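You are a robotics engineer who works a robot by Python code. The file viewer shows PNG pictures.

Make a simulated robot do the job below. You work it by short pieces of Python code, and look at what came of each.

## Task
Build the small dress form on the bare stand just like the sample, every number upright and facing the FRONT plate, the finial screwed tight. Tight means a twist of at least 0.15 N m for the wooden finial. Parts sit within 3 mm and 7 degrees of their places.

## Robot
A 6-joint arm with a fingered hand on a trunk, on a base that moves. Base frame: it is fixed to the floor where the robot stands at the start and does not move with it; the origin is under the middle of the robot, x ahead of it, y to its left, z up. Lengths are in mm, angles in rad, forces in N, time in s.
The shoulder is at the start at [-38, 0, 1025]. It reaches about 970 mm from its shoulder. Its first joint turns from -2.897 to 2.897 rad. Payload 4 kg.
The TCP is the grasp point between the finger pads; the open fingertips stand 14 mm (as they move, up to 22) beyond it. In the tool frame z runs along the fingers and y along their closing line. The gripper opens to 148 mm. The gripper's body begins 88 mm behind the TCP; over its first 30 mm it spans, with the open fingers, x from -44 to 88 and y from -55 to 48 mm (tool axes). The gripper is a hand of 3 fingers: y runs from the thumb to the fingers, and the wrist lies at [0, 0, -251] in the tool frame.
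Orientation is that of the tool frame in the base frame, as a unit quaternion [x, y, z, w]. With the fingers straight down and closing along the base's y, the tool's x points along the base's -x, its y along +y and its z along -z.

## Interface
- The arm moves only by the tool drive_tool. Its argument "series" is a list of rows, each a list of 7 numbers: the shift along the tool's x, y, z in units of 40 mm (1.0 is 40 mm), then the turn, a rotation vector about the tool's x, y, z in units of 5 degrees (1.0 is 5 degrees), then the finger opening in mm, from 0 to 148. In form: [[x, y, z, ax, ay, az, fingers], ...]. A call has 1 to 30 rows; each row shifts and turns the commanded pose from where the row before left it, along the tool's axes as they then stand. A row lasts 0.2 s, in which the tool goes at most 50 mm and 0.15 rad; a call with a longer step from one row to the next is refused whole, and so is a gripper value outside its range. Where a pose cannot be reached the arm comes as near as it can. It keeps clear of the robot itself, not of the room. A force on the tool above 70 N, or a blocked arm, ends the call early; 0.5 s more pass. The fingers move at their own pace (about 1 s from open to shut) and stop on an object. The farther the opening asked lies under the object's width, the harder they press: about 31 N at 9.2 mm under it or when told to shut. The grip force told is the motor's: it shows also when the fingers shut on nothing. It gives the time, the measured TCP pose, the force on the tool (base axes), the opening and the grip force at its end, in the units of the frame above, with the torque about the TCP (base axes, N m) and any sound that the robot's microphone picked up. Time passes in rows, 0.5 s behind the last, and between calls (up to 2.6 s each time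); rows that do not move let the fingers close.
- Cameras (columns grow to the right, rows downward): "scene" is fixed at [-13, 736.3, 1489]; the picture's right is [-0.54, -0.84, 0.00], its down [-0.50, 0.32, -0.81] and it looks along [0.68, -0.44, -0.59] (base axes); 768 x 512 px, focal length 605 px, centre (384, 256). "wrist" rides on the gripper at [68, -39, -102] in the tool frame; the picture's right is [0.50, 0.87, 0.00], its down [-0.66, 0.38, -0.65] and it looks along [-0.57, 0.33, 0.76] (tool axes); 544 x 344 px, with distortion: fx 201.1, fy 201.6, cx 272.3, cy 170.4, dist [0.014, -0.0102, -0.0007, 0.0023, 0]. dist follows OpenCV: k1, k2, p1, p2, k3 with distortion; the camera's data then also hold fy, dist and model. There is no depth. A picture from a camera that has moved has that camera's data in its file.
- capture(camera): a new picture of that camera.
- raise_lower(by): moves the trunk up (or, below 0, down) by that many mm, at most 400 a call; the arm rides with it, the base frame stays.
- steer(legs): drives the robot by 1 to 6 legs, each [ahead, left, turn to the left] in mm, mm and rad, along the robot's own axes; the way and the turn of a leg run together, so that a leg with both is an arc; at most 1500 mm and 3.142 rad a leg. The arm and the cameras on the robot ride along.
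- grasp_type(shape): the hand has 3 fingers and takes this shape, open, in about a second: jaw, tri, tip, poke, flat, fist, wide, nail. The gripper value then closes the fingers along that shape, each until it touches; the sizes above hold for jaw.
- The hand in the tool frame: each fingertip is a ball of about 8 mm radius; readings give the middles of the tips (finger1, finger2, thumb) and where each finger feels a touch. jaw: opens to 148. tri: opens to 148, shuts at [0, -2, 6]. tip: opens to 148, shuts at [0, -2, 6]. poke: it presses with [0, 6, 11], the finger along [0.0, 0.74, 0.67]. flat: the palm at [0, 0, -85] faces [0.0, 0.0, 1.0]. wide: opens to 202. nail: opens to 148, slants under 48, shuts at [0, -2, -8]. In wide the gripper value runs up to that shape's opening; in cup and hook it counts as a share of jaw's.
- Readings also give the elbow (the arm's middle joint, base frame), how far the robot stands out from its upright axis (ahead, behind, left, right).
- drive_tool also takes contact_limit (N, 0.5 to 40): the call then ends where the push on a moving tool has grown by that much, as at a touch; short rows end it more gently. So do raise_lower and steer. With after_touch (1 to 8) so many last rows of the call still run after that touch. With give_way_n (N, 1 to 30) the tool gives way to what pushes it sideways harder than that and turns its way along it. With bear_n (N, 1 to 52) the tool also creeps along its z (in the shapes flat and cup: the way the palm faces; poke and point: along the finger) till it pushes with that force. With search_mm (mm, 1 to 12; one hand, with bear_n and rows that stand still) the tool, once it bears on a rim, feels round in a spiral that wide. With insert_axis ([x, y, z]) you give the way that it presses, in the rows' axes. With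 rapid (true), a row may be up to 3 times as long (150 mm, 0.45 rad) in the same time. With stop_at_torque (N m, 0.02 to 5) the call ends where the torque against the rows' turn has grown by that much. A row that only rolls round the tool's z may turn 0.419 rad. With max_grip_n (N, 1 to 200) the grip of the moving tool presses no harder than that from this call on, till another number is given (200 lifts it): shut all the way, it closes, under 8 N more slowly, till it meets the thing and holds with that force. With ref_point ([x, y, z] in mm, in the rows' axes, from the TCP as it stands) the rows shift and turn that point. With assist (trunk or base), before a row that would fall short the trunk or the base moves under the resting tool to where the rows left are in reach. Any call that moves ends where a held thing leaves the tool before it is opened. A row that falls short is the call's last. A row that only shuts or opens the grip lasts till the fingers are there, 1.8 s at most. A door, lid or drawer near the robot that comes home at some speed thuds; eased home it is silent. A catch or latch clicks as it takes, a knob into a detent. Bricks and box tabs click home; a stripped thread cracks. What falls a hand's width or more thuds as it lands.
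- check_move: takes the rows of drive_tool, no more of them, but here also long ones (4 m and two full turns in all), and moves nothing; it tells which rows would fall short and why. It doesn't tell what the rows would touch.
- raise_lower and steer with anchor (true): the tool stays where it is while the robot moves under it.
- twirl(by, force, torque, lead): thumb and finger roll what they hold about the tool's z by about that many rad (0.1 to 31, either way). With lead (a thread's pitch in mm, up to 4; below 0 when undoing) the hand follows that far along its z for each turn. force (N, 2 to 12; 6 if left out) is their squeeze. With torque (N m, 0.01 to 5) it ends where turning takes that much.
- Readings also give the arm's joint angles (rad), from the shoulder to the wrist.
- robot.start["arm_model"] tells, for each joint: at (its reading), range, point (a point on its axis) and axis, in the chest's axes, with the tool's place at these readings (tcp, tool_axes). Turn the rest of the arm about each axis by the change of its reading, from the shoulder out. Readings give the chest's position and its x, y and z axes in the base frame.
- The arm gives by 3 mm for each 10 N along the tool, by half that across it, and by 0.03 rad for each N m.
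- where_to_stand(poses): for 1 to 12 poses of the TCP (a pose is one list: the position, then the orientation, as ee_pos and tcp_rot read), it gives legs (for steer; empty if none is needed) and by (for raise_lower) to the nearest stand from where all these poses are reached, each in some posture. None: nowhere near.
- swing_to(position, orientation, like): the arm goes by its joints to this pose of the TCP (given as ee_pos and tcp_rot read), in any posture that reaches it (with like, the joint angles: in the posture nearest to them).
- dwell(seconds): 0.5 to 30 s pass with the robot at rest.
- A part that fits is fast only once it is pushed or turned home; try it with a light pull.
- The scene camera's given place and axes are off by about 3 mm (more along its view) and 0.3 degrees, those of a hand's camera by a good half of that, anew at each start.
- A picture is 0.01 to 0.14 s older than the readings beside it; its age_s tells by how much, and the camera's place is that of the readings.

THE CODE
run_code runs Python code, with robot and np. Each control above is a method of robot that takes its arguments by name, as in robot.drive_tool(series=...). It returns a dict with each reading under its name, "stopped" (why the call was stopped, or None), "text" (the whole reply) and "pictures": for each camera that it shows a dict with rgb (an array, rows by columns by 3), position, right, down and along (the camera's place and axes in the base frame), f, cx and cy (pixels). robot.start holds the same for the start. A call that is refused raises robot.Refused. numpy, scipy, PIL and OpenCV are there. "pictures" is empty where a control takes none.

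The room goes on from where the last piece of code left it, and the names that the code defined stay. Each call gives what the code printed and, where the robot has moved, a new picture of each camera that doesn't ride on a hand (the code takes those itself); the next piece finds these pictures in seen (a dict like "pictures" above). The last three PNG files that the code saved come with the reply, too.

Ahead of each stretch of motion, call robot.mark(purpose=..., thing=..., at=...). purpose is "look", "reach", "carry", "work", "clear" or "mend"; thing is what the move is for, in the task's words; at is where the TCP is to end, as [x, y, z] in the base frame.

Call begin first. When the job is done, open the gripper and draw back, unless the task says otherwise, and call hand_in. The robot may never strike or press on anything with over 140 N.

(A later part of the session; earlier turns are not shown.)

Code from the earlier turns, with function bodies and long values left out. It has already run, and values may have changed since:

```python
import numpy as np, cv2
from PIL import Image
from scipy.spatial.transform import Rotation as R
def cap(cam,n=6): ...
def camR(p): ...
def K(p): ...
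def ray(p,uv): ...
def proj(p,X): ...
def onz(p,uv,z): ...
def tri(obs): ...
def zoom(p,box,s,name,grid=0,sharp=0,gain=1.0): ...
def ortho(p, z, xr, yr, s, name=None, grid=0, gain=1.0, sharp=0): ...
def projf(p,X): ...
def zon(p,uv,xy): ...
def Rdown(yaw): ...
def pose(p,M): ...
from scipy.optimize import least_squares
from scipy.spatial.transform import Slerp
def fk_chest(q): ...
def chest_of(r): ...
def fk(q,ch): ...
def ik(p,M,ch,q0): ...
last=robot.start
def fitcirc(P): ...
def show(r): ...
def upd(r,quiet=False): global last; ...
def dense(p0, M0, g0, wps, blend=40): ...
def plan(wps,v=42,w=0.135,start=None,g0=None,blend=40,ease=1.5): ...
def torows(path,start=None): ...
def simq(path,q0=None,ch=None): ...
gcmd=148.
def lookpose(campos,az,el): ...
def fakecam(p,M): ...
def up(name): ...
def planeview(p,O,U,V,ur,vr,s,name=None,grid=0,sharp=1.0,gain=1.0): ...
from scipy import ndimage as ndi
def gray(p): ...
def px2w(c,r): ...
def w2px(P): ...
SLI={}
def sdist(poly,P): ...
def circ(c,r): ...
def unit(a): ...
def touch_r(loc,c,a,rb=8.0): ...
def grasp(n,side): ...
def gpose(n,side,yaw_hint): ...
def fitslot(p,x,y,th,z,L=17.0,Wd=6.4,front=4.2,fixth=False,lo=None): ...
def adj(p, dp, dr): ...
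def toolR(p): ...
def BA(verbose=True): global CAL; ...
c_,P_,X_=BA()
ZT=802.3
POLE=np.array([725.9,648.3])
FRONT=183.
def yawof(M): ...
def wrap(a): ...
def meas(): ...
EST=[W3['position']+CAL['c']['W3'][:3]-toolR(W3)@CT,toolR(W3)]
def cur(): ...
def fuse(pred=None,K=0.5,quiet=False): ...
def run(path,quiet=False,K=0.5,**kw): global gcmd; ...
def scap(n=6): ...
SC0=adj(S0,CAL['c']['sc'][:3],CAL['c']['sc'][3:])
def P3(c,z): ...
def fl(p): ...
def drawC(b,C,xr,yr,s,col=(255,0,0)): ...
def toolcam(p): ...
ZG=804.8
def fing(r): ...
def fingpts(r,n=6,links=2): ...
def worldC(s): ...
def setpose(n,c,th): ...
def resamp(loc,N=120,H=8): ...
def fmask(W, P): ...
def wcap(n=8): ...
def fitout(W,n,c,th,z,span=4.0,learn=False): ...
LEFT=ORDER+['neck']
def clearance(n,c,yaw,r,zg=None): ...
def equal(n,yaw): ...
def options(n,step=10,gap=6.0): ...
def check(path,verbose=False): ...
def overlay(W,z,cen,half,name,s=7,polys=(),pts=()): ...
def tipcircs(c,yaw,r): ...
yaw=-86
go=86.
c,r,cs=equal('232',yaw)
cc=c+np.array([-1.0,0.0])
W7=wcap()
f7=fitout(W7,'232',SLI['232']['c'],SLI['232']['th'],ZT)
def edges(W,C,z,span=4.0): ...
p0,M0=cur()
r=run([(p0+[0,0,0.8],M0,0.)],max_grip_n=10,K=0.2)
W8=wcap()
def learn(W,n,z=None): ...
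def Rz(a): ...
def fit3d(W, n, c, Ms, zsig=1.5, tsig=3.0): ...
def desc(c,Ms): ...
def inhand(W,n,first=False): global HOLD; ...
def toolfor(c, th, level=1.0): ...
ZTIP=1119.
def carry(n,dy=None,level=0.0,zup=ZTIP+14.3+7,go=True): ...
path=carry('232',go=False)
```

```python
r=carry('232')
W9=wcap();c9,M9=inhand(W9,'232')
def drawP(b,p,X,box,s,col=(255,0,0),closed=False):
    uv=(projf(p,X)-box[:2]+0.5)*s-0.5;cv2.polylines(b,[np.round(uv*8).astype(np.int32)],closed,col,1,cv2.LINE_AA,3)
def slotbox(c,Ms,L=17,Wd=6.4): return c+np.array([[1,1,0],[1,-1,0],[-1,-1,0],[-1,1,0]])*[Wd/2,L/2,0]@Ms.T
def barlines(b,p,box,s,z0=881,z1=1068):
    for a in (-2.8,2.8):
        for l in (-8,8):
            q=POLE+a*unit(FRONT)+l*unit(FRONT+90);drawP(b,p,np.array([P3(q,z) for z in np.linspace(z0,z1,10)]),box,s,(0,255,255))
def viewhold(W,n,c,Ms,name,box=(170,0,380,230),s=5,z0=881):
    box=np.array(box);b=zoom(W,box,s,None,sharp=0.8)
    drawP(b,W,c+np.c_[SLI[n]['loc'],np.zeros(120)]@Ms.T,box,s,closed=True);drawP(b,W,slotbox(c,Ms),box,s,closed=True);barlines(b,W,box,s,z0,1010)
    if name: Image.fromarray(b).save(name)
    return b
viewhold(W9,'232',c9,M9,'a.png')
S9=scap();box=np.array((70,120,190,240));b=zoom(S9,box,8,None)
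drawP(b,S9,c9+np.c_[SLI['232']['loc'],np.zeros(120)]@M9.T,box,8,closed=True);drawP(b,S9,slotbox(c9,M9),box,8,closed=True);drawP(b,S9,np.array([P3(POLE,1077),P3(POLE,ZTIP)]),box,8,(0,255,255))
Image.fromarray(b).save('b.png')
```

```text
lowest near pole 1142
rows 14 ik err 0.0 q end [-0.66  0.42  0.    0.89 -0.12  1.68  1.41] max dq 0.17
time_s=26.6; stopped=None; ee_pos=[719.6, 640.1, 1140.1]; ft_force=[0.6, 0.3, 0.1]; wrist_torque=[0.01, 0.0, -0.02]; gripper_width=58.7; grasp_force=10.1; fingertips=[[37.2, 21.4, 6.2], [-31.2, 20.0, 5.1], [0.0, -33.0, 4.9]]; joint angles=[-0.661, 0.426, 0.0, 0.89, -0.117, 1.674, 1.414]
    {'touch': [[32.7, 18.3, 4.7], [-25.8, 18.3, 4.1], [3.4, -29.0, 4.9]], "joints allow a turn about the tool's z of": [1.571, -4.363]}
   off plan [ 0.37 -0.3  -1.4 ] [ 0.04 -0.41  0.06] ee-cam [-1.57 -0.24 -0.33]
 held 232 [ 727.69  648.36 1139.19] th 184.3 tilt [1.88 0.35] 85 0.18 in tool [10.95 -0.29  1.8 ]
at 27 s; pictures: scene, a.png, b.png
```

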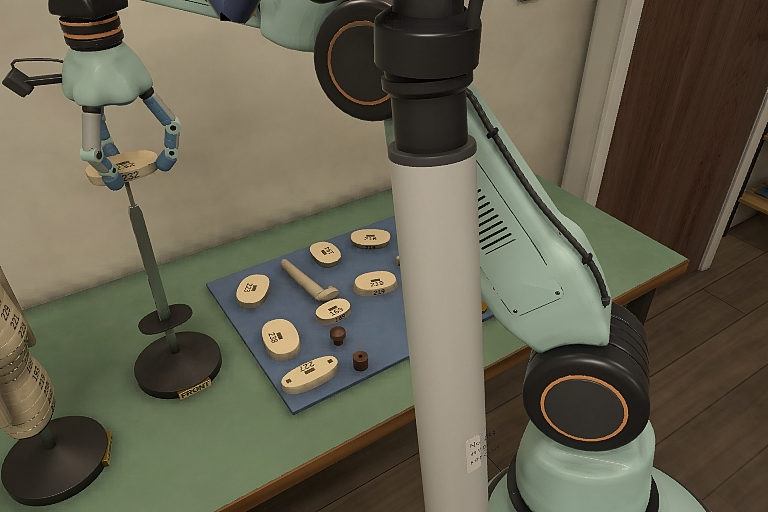

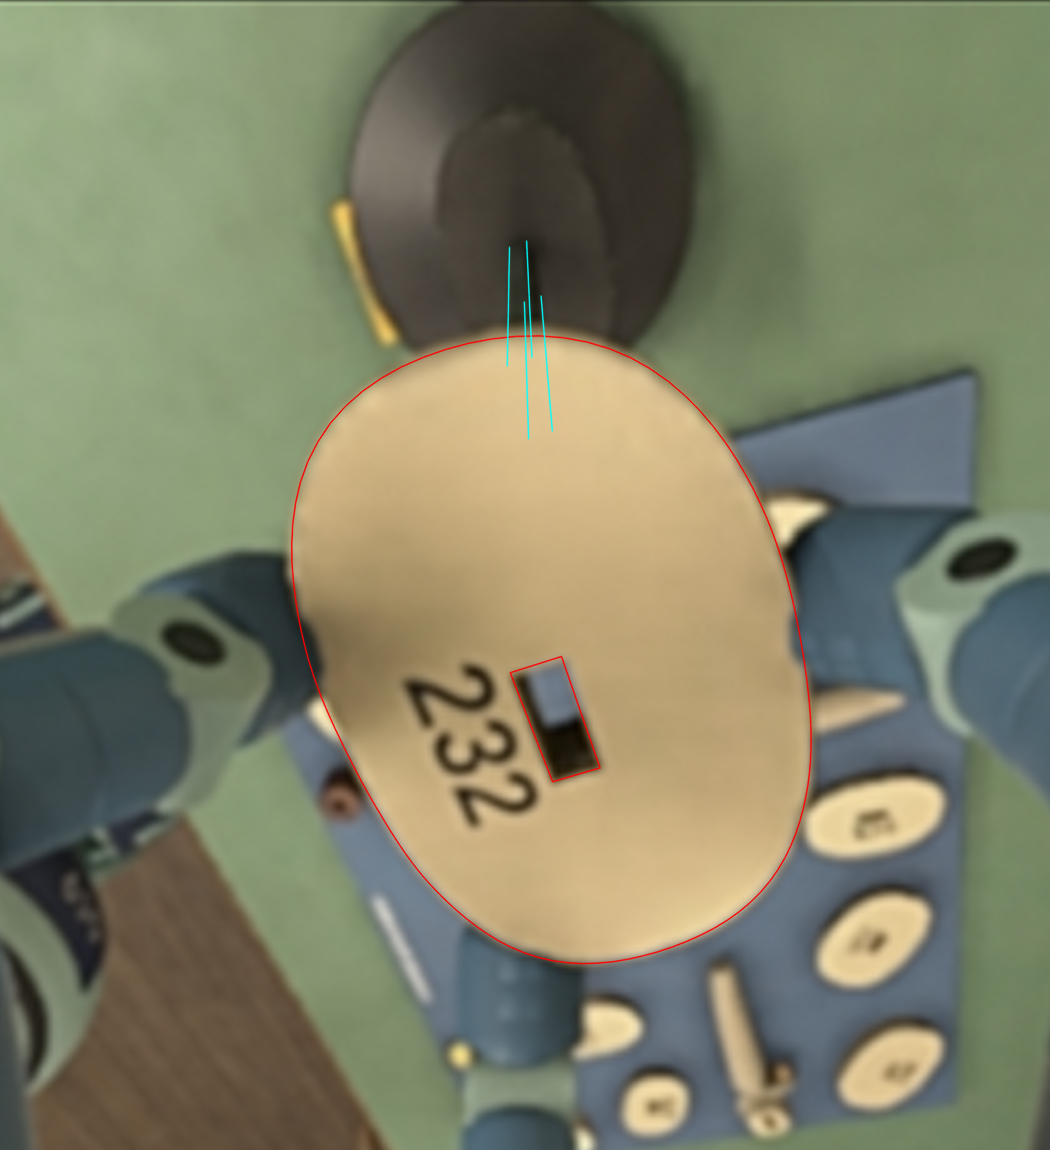

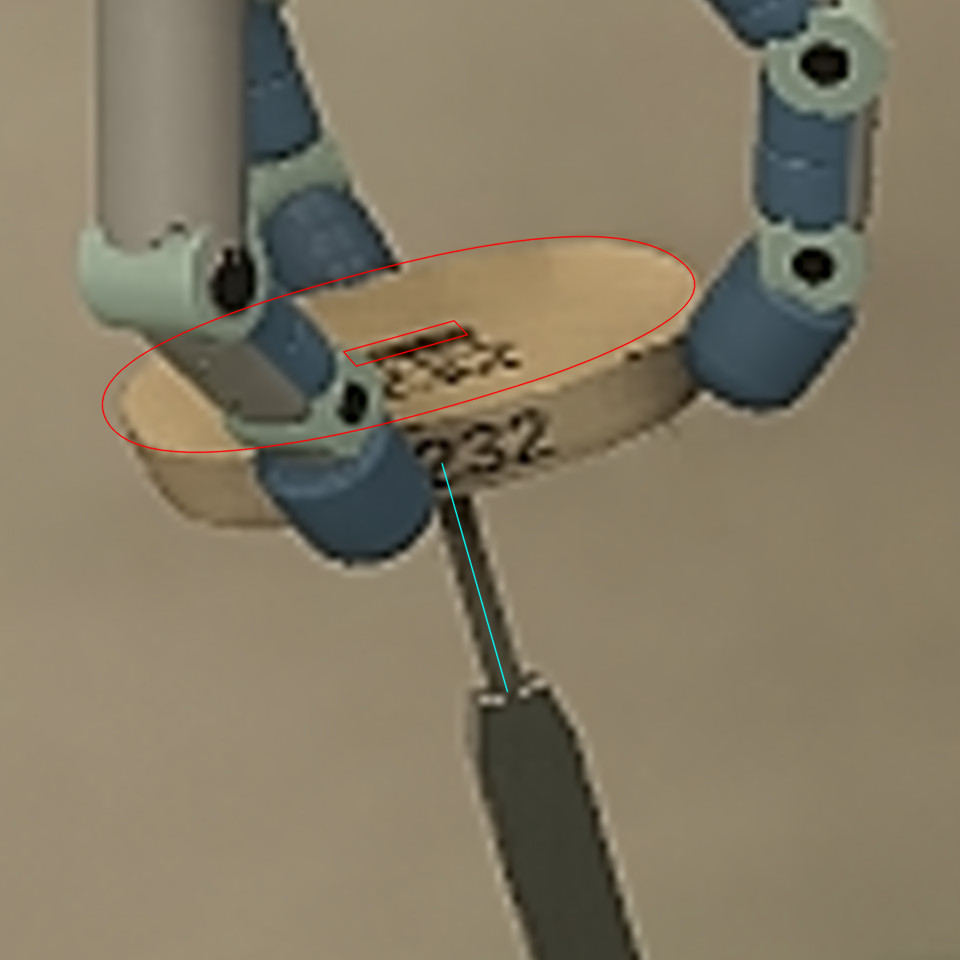

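```python
def fitbase(W,z=796.,c0=None):
    c=POLE.copy() if c0 is None else np.array(c0);rad=65.5;t=np.linspace(0,2*np.pi,180,endpoint=False);N=np.c_[np.cos(t),np.sin(t)];s=np.arange(-8,8.1,0.4)
    for it in range(3):
        P=c+N[:,None]*(rad+s)[None,:,None];uv=projf(W,np.c_[P.reshape(-1,2),np.full(P.size//2,z)]).reshape(180,-1,2).astype(np.float32)
        I=cv2.remap(W['rgb'].astype(np.float32),uv[...,0],uv[...,1],cv2.INTER_CUBIC);G=I[...,1]
        green=(I[:,-1,1]>I[:,-1,0]+5)&(I[:,-1,1]>I[:,-1,2]+10)&(G[:,0]<G[:,-1]-25)&(I[:,0,1]<I[:,0,0]+3)&(uv[:,-1,1]>2)&(np.abs(wrap(np.degrees(t)-FRONT))>28)
        g=ndi.gaussian_filter1d(G,2,axis=1,order=1);k=np.clip(g.argmax(1),1,len(s)-2);i=np.arange(180);a,b,d=g[i,k-1],g[i,k],g[i,k+1]
        E=c+N*(rad+s[k]+0.4*np.clip(0.5*(a-d)/(a-2*b+d-1e-9),-1,1))[:,None];E=E[green]
        if len(E)<10: return None
        r=least_squares(lambda v:np.r_[np.linalg.norm(E-v[:2],axis=1)-v[2],(v[2]-65.3)*1],[*c,rad],loss='cauchy',f_scale=0.5);c=r.x[:2];rad=r.x[2]
    return c,round(rad,2),len(E)
print(fitbase(W9),fitbase(P_['W1']),fitbase(P_['W0']))
a=overlay(W9,796,POLE,85,None,s=5,polys=[circ(POLE,65.3)]);b=overlay(W9,881,POLE,85,None,s=5);c=overlay(SC0,881,POLE,85,None,s=5)
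Image.fromarray(np.hstack([a,np.clip(b*2.2,0,255).astype(np.uint8),np.clip(c*1.8,0,255).astype(np.uint8)])).save('a.png')
```

```text
(array([726.08, 652.22]), np.float64(65.73), 57) (array([723.5 , 646.17]), np.float64(64.8), 117) (array([723.42, 645.38]), np.float64(64.5), 108)
at 27 s; pictures: none, as the robot has not moved
```

View /workdir/runs/start0/a.png

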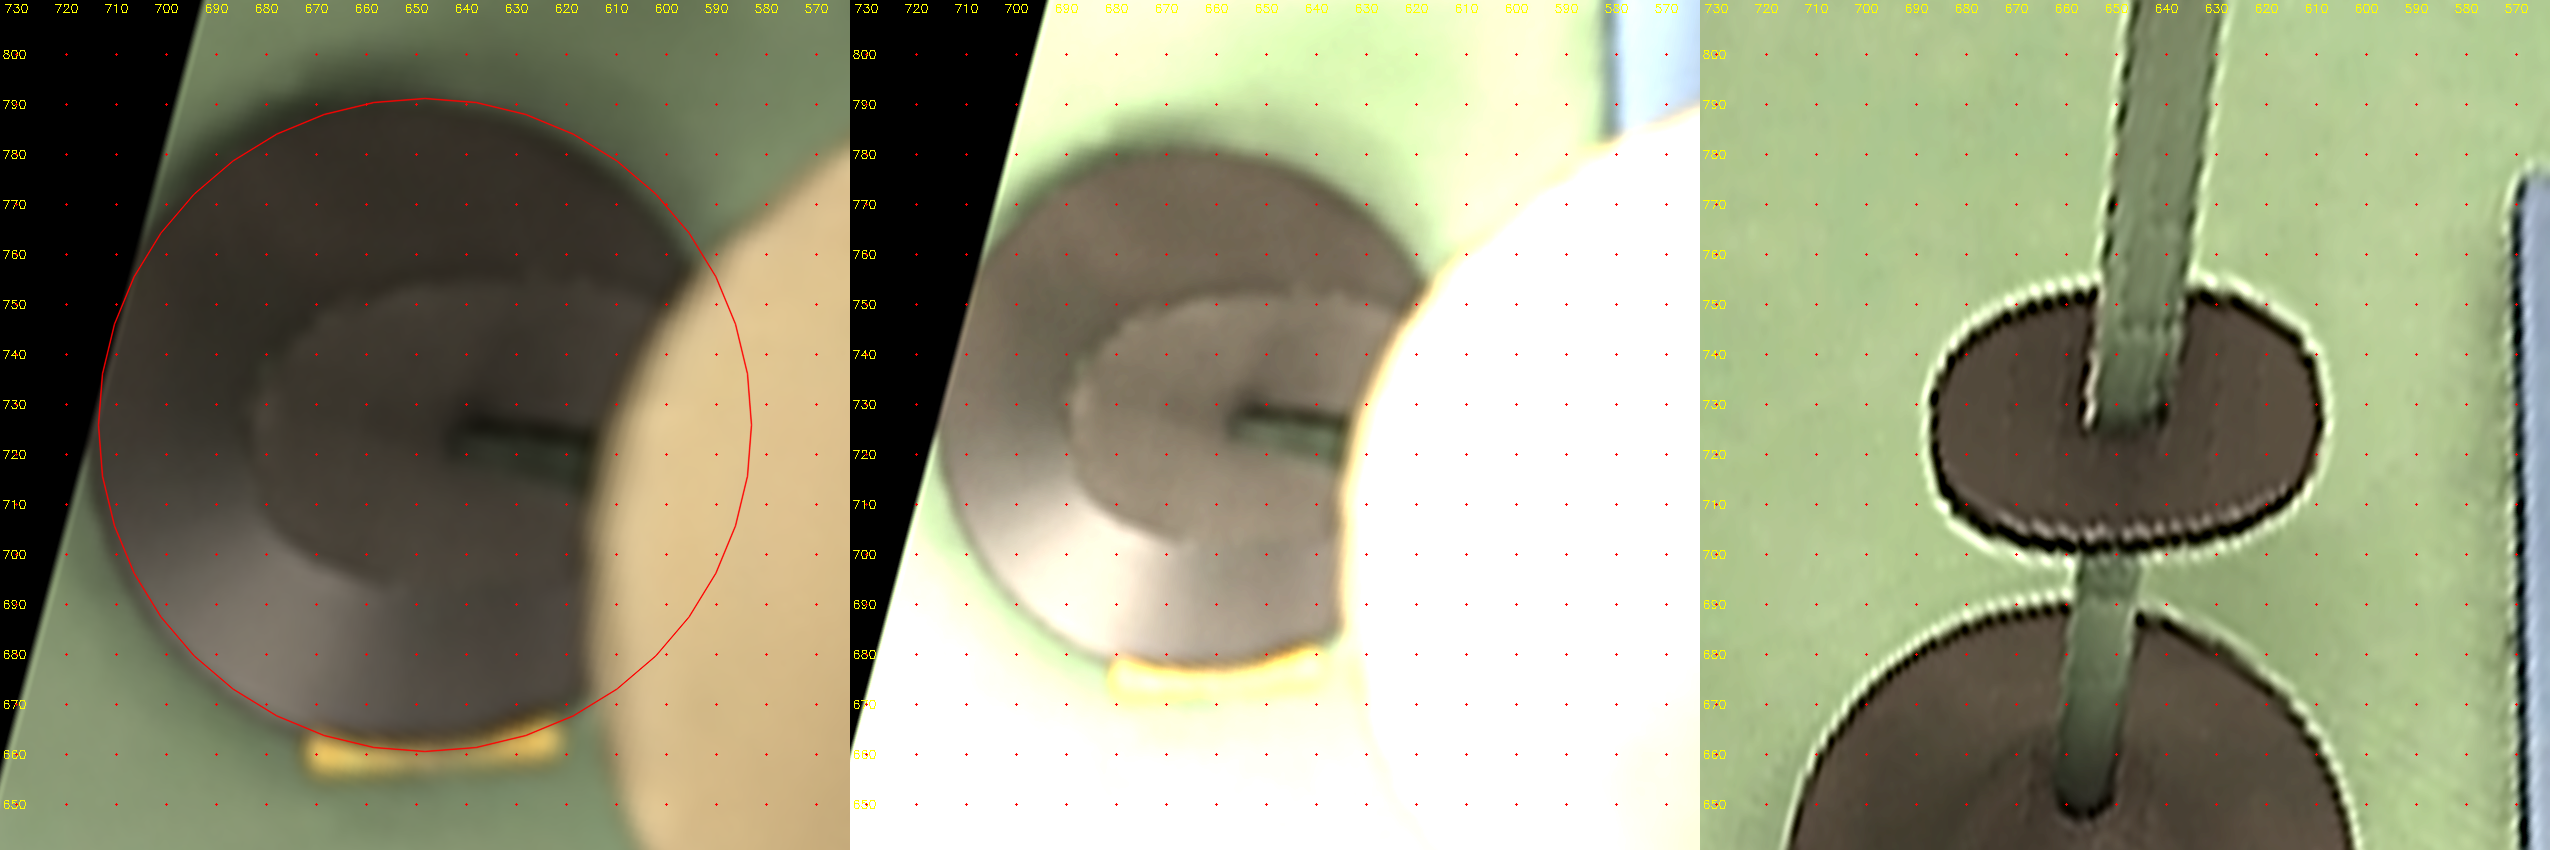

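```python
FRONT=184.
def thread(n,tgt,zend,level=0.6,lim=4):
    pa,Ma=toolfor(P3(tgt,ZTIP+14.3+2.5),FRONT,level);pb=pa.copy();pb[2]=zend
    path=plan([(pa,Ma,0.,0)],v=4,w=0.02,ease=0)+plan([(pb,Ma,0.)],v=10,ease=0,start=(pa,Ma))
    robot.mark(purpose='carry',thing='slice '+n if n!='neck' else 'neck base',at=fl(pb))
    return run(path,contact_limit=lim,K=0.3)
r=thread('232',(726.0,649.5),1039)
W10=wcap();c10,M10=inhand(W10,'232');viewhold(W10,'232',c10,M10,'a.png',box=(150,0,400,300),s=4)
```

```text
time_s=31.4; stopped=None; ee_pos=[719.9, 642.5, 1040.4]; ft_force=[0.2, 0.2, 0.5]; wrist_torque=[0.0, 0.02, -0.02]; gripper_width=58.9; grasp_force=10.5; fingertips=[[36.7, 22.0, 6.2], [-30.5, 19.5, 5.9], [0.0, -33.0, 4.9]]; joint angles=[-0.648, 0.393, 0.0, 1.232, -0.122, 1.353, 1.443]
    {'touch': [[32.8, 19.5, 5.5], [-26.2, 17.7, 4.5], [3.0, -28.5, 5.2]], "joints allow a turn about the tool's z of": [1.571, -4.363]}
   off plan [1.08 0.94 1.57] [-0.05  0.16  0.05] ee-cam [ 0.76  0.05 -0.33]
 held 232 [ 726.63  649.43 1037.84] th 184.0 tilt [1.62 0.06] 83 0.19 in tool [10.92  0.18  1.82]
at 31 s; pictures: scene, a.png
```

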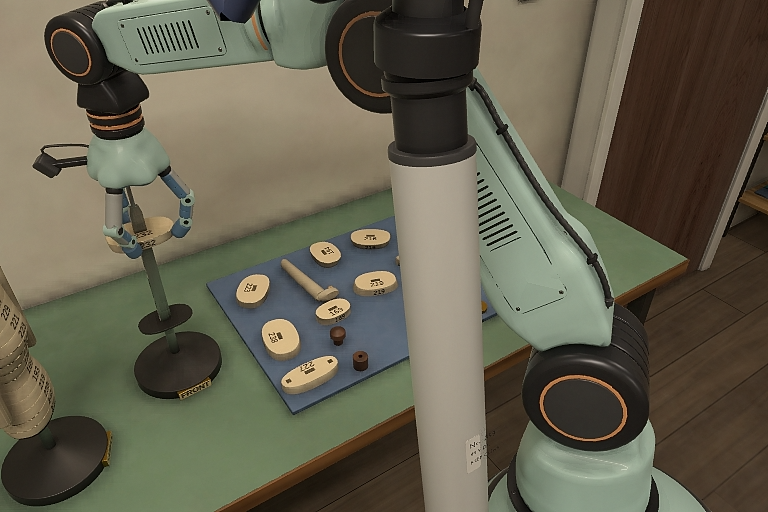

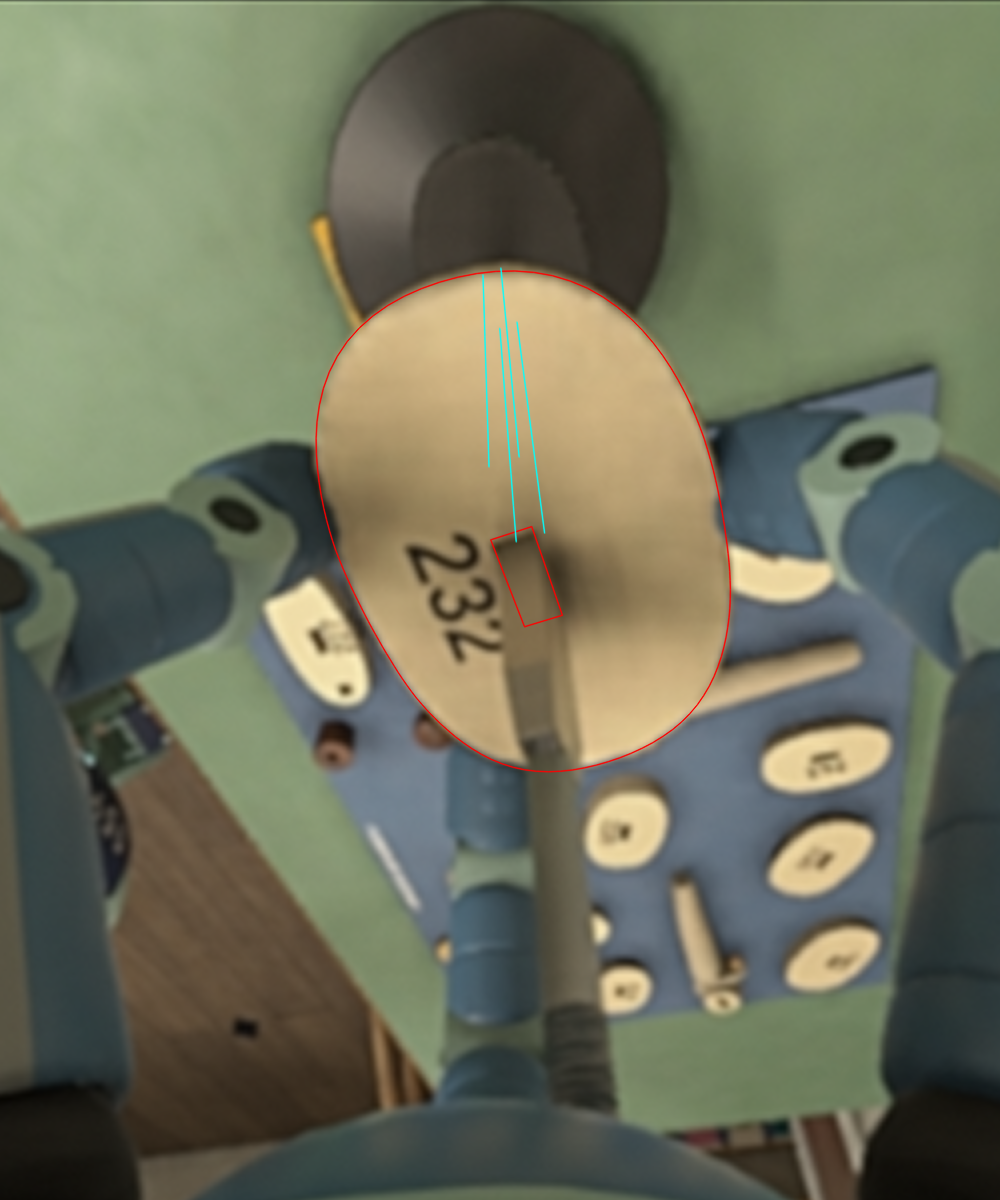

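```python
POLE=np.array([726.3,649.2])
LEFT.remove('232')
def yaw_now():
    q=last['joint angles'];y=yawof(cur()[1]);est=np.degrees(-(q[0]+q[6])-1.54);return est+wrap(y-est)
def choose(n,gap=7.0,top=4):
    s=SLI[n];y0=yaw_now();sh=np.array([238,327]);j1=np.degrees(np.arctan2(*(s['c']-sh)[::-1]));res=[];cache={}
    dist=np.linalg.norm(s['c']-POLE);free=(np.hypot(dist,330)+110)/44*8.1
    for d in range(0,120,5):
        yaw=s['th']-30+d;c,r,cs=equal(n,yaw);ro=r+gap/cs.min();cl=clearance(n,c,yaw,ro);sl=np.degrees(np.arccos(cs.min()))
        for k in range(-6,4):
            y=yaw+120*k
            if not(-88+j1-160<y<-88+j1+160): continue
            for dl in (wrap(FRONT-s['th']),wrap(FRONT-s['th'])+360,wrap(FRONT-s['th'])-360):
                yp=y+dl
                if not(-210<yp<108): continue
                az=abs((yp+30-FRONT+90)%180-90)
                cost=max(0,abs(y-y0)-free)/8+max(0,abs(dl)-free)/8+0.008*abs(y-y0)+0.004*abs(yp+50)+max(0,55-az)*0.1+max(0,6-cl[0])*2+max(0,sl-22)*0.12
                res.append((cost,y,dl,ro,r,cl,sl,az))
    res.sort(key=lambda t:t[0])
    for t in res[:top]: print(' cost %.1f yaw %.0f turn %.0f open r %.1f (%.1f) clear %s slant %.0f az %.0f'%(t[:5]+('%.1f %s'%t[5],)+t[6:]))
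    t=res[0];return dict(n=n,yaw=t[1],dl=t[2],go=float(round(2*(t[3]-8))),rel=t[1]-s['th'])
def fetch(G,c=None,zpre=842,release=True,name=None,ztop=ZTIP+15+9,go=True,marks=True):
    n=G['n']
    if c is None: c=equal(n,G['yaw'])[0]
    p0,M0=cur();y0=yaw_now();d=G['yaw']-y0;name=name or 'slice '+n
    gr=max(G['go'],round(last['gripper_width']+20)) if release else gcmd
    if abs(gr-G['go'])<4: gr=G['go']
    u=c-p0[:2];L=np.linalg.norm(u);u/=L
    a=P3(p0[:2],max(ztop+8,p0[2]+15));b=P3(p0[:2]+u*min(125,L*0.55),a[2]-4);e=P3(c,zpre+70);m=(b+e)/2+[0,0,10]
    path=plan([(a,Rdown(y0+0.08*d),gr,28),(b,Rdown(y0+0.3*d),G['go'],55),(m,Rdown(y0+0.62*d),G['go'],80),(e,Rdown(y0+0.96*d),G['go'],50),(P3(c,zpre),Rdown(G['yaw']),G['go'])],v=44,w=0.142,g0=gr)
    # the opening changes in one step, not by small ones
    path=[(p,M,gr if np.linalg.norm(p[:2]-p0[:2])<60 else G['go']) for p,M,g in path]
    near=[p[0][2] for p in path if 18<np.linalg.norm(p[0][:2]-p0[:2])<100];print(' lowest near pole %.0f'%min(near))
    if not check(path) or not go: return path
    if release:
        robot.mark(purpose='clear',thing=PREV,at=fl(a));r=run([(p0,M0,gr)],quiet=True,K=0.2);print(' let go:',r['gripper_width'],{k:v for k,v in r.items() if 'sound' in k or 'hear' in k or k=='touch'})
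    robot.mark(purpose='reach',thing=name,at=fl(P3(c,ZG)));path=[(p+cur()[0]-p0 if i<2 else p,M,g) for i,(p,M,g) in enumerate(path)]
    return run(path)
def stackview(name='s.png',box=(90,150,240,410),s=4):
    S=scap();zoom(S,box,s,name,gain=1.15);return S
PREV='slice 232'
G=choose('240');r=fetch(G)
W=wcap();print(SLI['240']['c'],SLI['240']['th']);learn(W,'240')
c,rr,cs=equal('240',G['yaw']);overlay(W,ZT,c,80,'a.png',s=5,polys=[SLI[n]['C'] for n in LEFT],pts=tipcircs(c,G['yaw'],G['go']/2+8));S=stackview()
```

```text
cost 2.6 yaw 3 turn -149 open r 51.6 (43.9) clear 8.2 arm2 slant 25 az 60
 cost 3.1 yaw -2 turn -149 open r 51.9 (43.8) clear 9.5 arm2 slant 30 az 55
 cost 3.2 yaw 8 turn -149 open r 51.9 (43.8) clear 7.0 arm2 slant 30 az 65
 cost 4.0 yaw -17 turn -149 open r 50.4 (42.6) clear 17.0 arm2 slant 25 az 40
 lowest near pole 1147
rows 21 ik err 0.0 q end [ 0.39  0.83  0.    0.97  0.08  1.17 -2.05] max dq 0.22
 let go: 87.0 {'heard': 'thud'}
time_s=37.1; stopped=None; ee_pos=[855.3, 78.0, 841.8]; ft_force=[0.8, -0.5, 0.5]; wrist_torque=[0.01, 0.01, 0.0]; gripper_width=86.9; grasp_force=0.1; fingertips=[[44.4, 25.8, 5.9], [-44.4, 25.7, 5.8], [-0.1, -51.4, 5.0]]; joint angles=[0.393, 0.822, 0.0, 0.984, 0.082, 1.161, -2.051]
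    {"joints allow a turn about the tool's z of": [5.061, -0.873]}
   off plan [-3.11 -1.1  -0.34] [ 0.28 -0.07 -0.1 ] ee-cam [ 0.11 -0.71  0.29]
[854.52  81.38] -26.57003834276378
 learn 240 [857.    80.79 -27.63   0.01] 120 0.06 slot off along -0.18 across 0.47
at 37 s; pictures: scene, a.png, s.png
```

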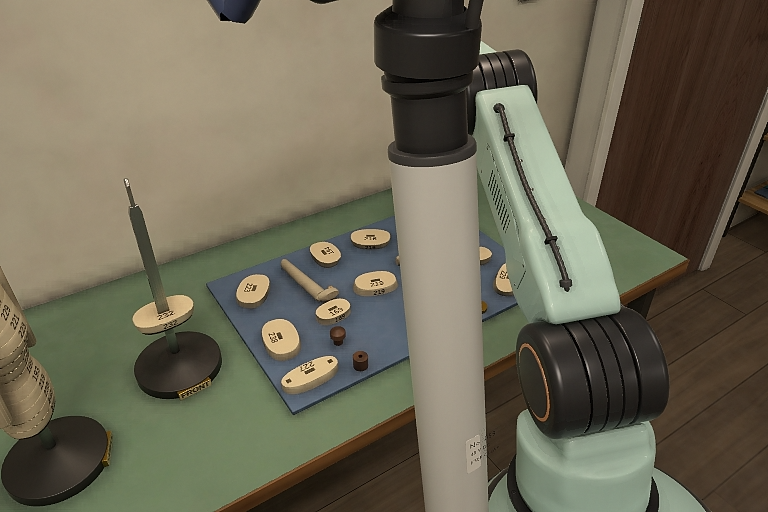

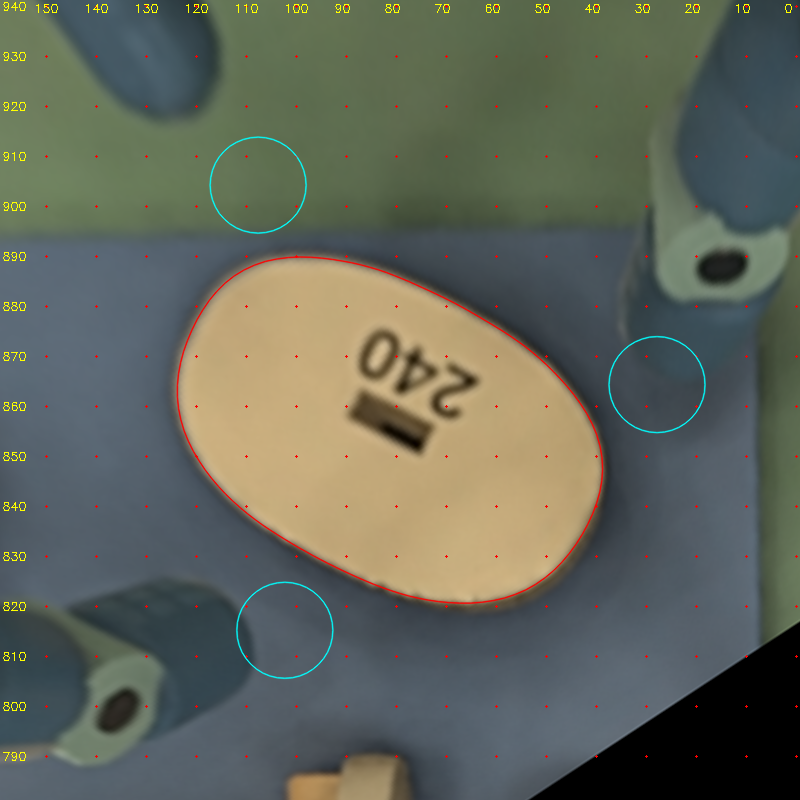

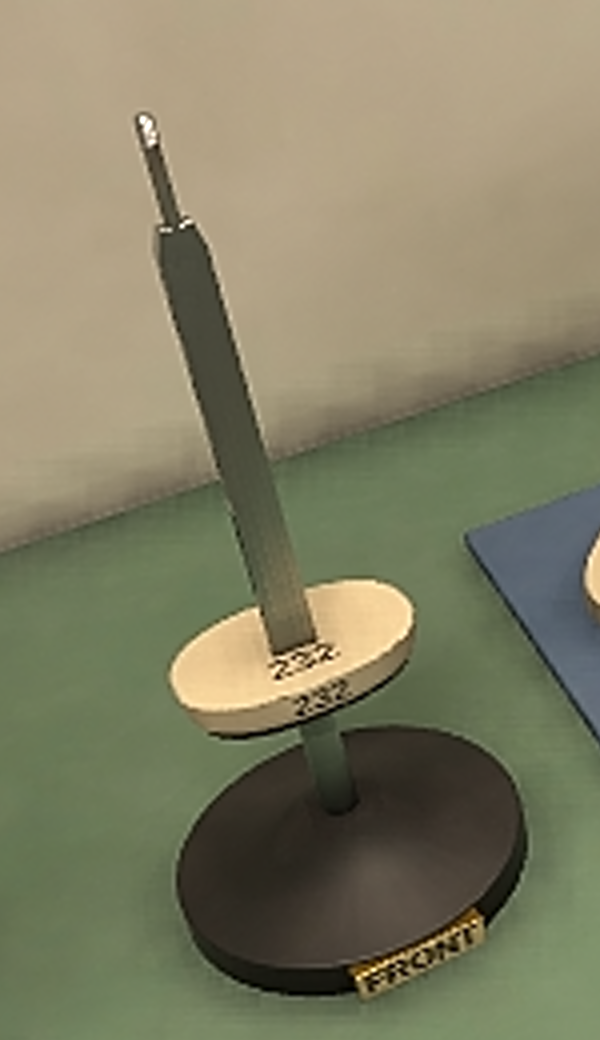

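```python
def grab(G,force=10,c=None,zg=805.0,first=True):
    global W
    n=G['n'];yaw=G['yaw']
    if c is None: c=equal(n,yaw)[0]
    cl=clearance(n,c,yaw,G['go']/2+8);print(' clearance',cl)
    if cl[0]<2: return False
    p0,M0=cur();a=P3(c,max(p0[2]-14,826))
    r=run(plan([(a,Rdown(yaw),G['go'],5),(P3(c,zg),Rdown(yaw),G['go'])],v=10,ease=0),contact_limit=3,K=0.3,quiet=True)
    print(' down at',cur()[0],r.get('touch'))
    if cur()[0][2]>zg+3: return False
    p0,M0=cur();r=run([(p0+[0,0,0.6 if r['stopped'] else 0],M0,0.)],max_grip_n=force,K=0.2,quiet=True)
    print(' grip',r['gripper_width'],r['grasp_force'],r.get('touch'),r['ft_force'])
    if not r.get('touch') or any(t is None for t in r['touch']): return False
    if first: W=wcap();inhand(W,n,True)
    return True
def carry(n,dy=None,level=0.0,zup=ZTIP+14.3+7,go=True):
    p0,M0=cur();pt,Mt=toolfor(P3(POLE,zup),FRONT,level);y0=yawof(M0);d=wrap(yawof(Mt)-y0)
    if dy is not None: d=dy+wrap(d-dy)
    u=pt[:2]-p0[:2];L=np.linalg.norm(u);u/=L
    a=p0+[0,0,60];b=P3(pt[:2]-u*min(130,L*0.6),pt[2]+6);m=(a+b)/2+[0,0,25]
    path=plan([(a,Rdown(y0+0.02*d),0.,35),(m,Rdown(y0+0.45*d),0.,90),(b,Rdown(y0+0.86*d),0.,60),(pt,Mt,0.)],v=44,w=0.142)
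    near=[p[0][2] for p in path if np.linalg.norm(p[0][:2]-POLE)<100];print(' lowest near pole %.0f'%min(near))
    if check(path) and go:
        robot.mark(purpose='carry',thing='slice '+n if n!='neck' else 'neck base',at=fl(pt-[0,0,100]));return run(path,K=0.8)
    return path
def abovecheck(n,z0=881):
    global W,S
    W=wcap();c,Ms=inhand(W,n);a=viewhold(W,n,c,Ms,None,s=4,z0=z0)
    S=scap();box=np.array((70,120,185,235));b=zoom(S,box,8,None)
    drawP(b,S,c+np.c_[SLI[n]['loc'],np.zeros(120)]@Ms.T,box,8,closed=True);drawP(b,S,slotbox(c,Ms),box,8,closed=True);drawP(b,S,np.array([P3(POLE,1077),P3(POLE,ZTIP)]),box,8,(0,255,255))
    Image.fromarray(np.hstack([a,b])).save('a.png');print(' base',fitbase(W));return c,Ms
if grab(G):
    r=carry('240',G['dl'])
    abovecheck('240',895)
```

```text
clearance (np.float64(11.156414232525824), 'arm2')
 down at [860.87  79.28 804.85] None
 grip 65.7 10.3 [[31.3, 17.3, 6.5], [-29.5, 20.0, 5.0], [3.2, -33.6, 5.5]] [0.5, -0.8, -0.2]
 held 240 [855.35  81.81 802.39] th 332.2 tilt [-0.31 -0.75] 90 0.09 in tool [5.13 2.84 2.45]
 lowest near pole 1143
rows 22 ik err 0.0 q end [-0.67  0.45  0.    0.85 -0.12  1.7   1.6 ] max dq 0.2
time_s=45.2; stopped=None; ee_pos=[720.6, 648.7, 1143.0]; ft_force=[-0.1, 0.0, -1.1]; wrist_torque=[0.01, 0.02, 0.06]; gripper_width=61.9; grasp_force=10.3; fingertips=[[37.4, 22.1, 5.8], [-33.6, 19.1, 5.5], [0.8, -34.0, 5.3]]; joint angles=[-0.674, 0.45, 0.0, 0.843, -0.117, 1.698, 1.604]
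    {'touch': [[33.1, 19.4, 6.2], [-28.5, 19.6, 4.9], [2.4, -32.2, 5.6]], "joints allow a turn about the tool's z of": [1.396, -4.538]}
   off plan [-0.06  0.33  0.57] [ 0.11 -0.08  0.01] ee-cam [ 0.39 -0.38 -0.63]
 held 240 [ 727.68  650.39 1140.61] th 182.0 tilt [0.56 0.4 ] 81 0.13 in tool [6.84 2.9  2.6 ]
 base (array([726.31, 650.46]), np.float64(65.77), 68)
at 45 s; pictures: scene, a.png
```

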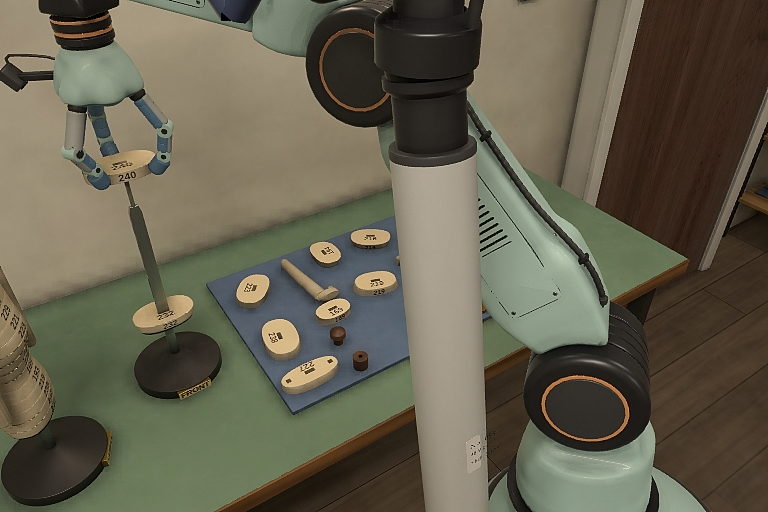

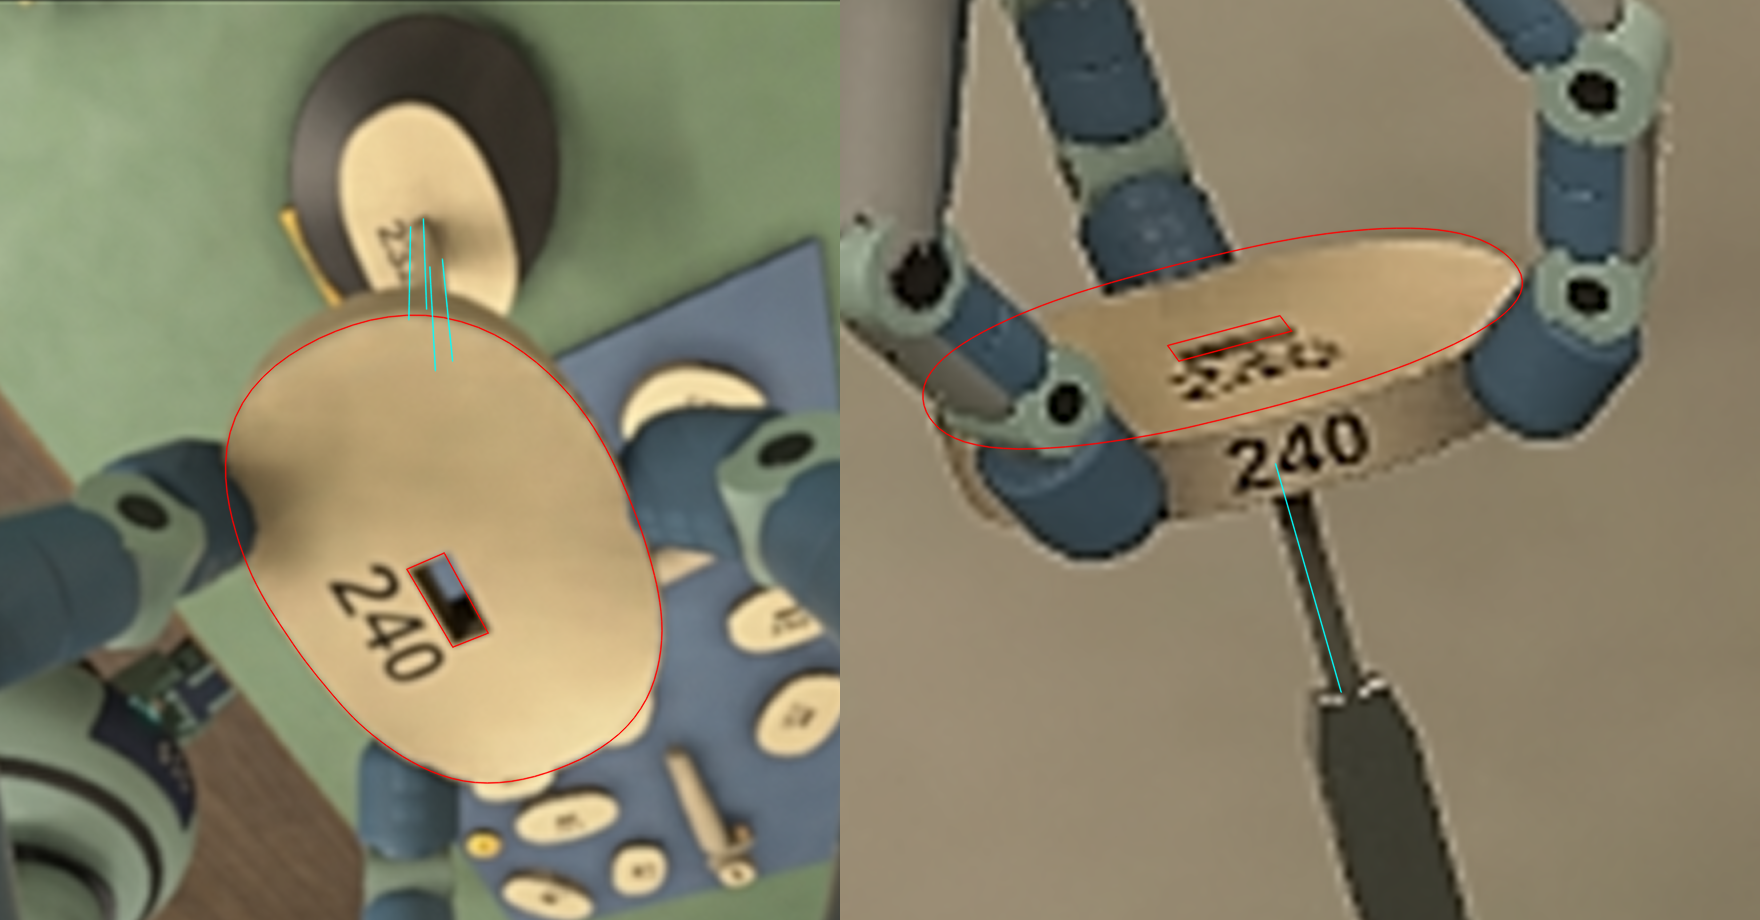

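```python
NST=1
def thread(n,tgt,zend,level=0.6,lim=4):
    pa,Ma=toolfor(P3(tgt,ZTIP+14.3+2.5),FRONT,level);pb=pa.copy();pb[2]=zend
    path=plan([(pa,Ma,0.,0)],v=5,w=0.03,ease=0)+plan([(pb,Ma,0.)],v=10,ease=0,start=(pa,Ma))
    robot.mark(purpose='carry',thing='slice '+n if n!='neck' else 'neck base',at=fl(pb))
    r=run(path,contact_limit=lim,K=0.3,quiet=True);print(' threaded to',cur()[0],r['ft_force'],r['gripper_width']);return r
def cycle(n,nxt,tgt,zend=1039.,gap=7.0,stop=None):
    global G,W,S,PREV,NST
    r=thread(n,tgt,zend)
    W=wcap();c,Ms=inhand(W,n)
    if cur()[0][2]>zend+3: viewhold(W,n,c,Ms,'a.png',box=(150,0,400,300),s=4);print('STOPPED HIGH');return
    LEFT.remove(n);PREV='slice '+n;NST+=1
    if nxt: nextone(nxt,gap,stop)
def nextone(nxt,gap=7.0,stop=None):
    global G,W,S
    G=choose(nxt,gap,top=1);r=fetch(G)
    if not isinstance(r,dict) or r['stopped']: return
    W=wcap();print(' expected',SLI[nxt]['c'],SLI[nxt]['th']);c_old=SLI[nxt]['c'].copy();learn(W,nxt)
    for m in LEFT:
        if m!=nxt and np.linalg.norm(SLI[m]['c']-SLI[nxt]['c'])<110:
            v,k,e=fitout(W,m,SLI[m]['c'],SLI[m]['th'],ZT)
            if k>60 and e<0.3: setpose(m,v[:2],v[2])
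    c,rr,cs=equal(nxt,G['yaw']);a=overlay(W,ZT,c,80,None,s=4,polys=[SLI[n]['C'] for n in LEFT],pts=tipcircs(c,G['yaw'],G['go']/2+8))
    S=scap();b=zoom(S,(100,170,230,330),4,None,gain=1.15);Image.fromarray(np.hstack([a,b])).save('p.png')
    if stop=='pre' or np.linalg.norm(c_old-SLI[nxt]['c'])>6: return
    if grab(G):
        carry(nxt,G['dl']);abovecheck(nxt,881+14.3*NST)
cycle('240','238',(726.4,649.8))
```

```text
threaded to [ 719.4   648.24 1039.06] [2.0, -0.9, 0.9] 62.0
 held 240 [ 726.88  649.6  1036.37] th 183.8 tilt [-0.3  0.6] 70 0.2 in tool [6.76 3.43 2.73]
 cost 2.8 yaw -224 turn 103 open r 49.7 (42.2) clear 6.3 227 slant 22 az 85
 lowest near pole 1125
rows 15 ik err 0.0 q end [-0.39  0.33  0.    1.94 -0.11  0.7   2.8 ] max dq 0.17
 let go: 82.7 {'heard': 'thud'}
time_s=54.8; stopped=None; ee_pos=[672.0, 492.9, 841.2]; ft_force=[0.3, -0.2, -0.4]; wrist_torque=[-0.02, -0.02, 0.02]; gripper_width=82.8; grasp_force=0.1; fingertips=[[43.1, 24.6, 6.6], [-43.0, 23.7, 5.4], [-0.1, -49.0, 6.1]]; joint angles=[-0.386, 0.337, 0.0, 1.93, -0.112, 0.709, 2.794]
    {"joints allow a turn about the tool's z of": [0.175, -5.76]}
   off plan [-0.27 -0.68 -1.08] [-0.33  0.33  0.16] ee-cam [ 0.53 -1.84  0.56]
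 expected [681.02 492.94] 81.20311583259144
 learn 238 [683.71 494.25  81.09   0.  ] 120 0.05 slot off along 0.00 across 0.56
 clearance (np.float64(5.880214581993684), '227')
 down at [674.98 495.61 805.59] None
 grip 60.3 10.0 [[31.4, 15.4, 6.1], [-27.0, 15.4, 5.4], [3.2, -31.5, 6.1]] [-0.3, 0.1, 1.1]
 held 238 [686.45 492.22 801.69] th 79.9 tilt [-0.17 -0.83] 84 0.11 in tool [10.57 -5.53  4.18]
 lowest near pole 1134
rows 16 ik err 0.0 q end [-0.65  0.44  0.    0.85 -0.11  1.7   1.14] max dq 0.18
time_s=62.0; stopped=None; ee_pos=[725.0, 636.1, 1140.9]; ft_force=[0.5, 0.1, -0.4]; wrist_torque=[-0.06, 0.0, 0.03]; gripper_width=60.3; grasp_force=9.6; fingertips=[[34.0, 18.2, 6.2], [-31.0, 19.4, 5.1], [0.1, -36.9, 6.0]]; joint angles=[-0.649, 0.435, 0.0, 0.866, -0.112, 1.689, 1.141]
    {'touch': [[31.2, 15.3, 6.0], [-26.5, 16.4, 5.9], [3.0, -32.6, 6.0]], "joints allow a turn about the tool's z of": [1.745, -4.014]}
   off plan [-1.55 -1.18 -2.94] [ 0.1  -0.   -0.18] ee-cam [ 1.35 -0.   -1.28]
 held 238 [ 724.67  648.56 1136.63] th 185.5 tilt [1.5  0.51] 74 0.15 in tool [10.97 -5.89  4.93]
 base (array([727.77, 655.47]), np.float64(64.95), 42)
at 62 s; pictures: scene, p.png, a.png
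```

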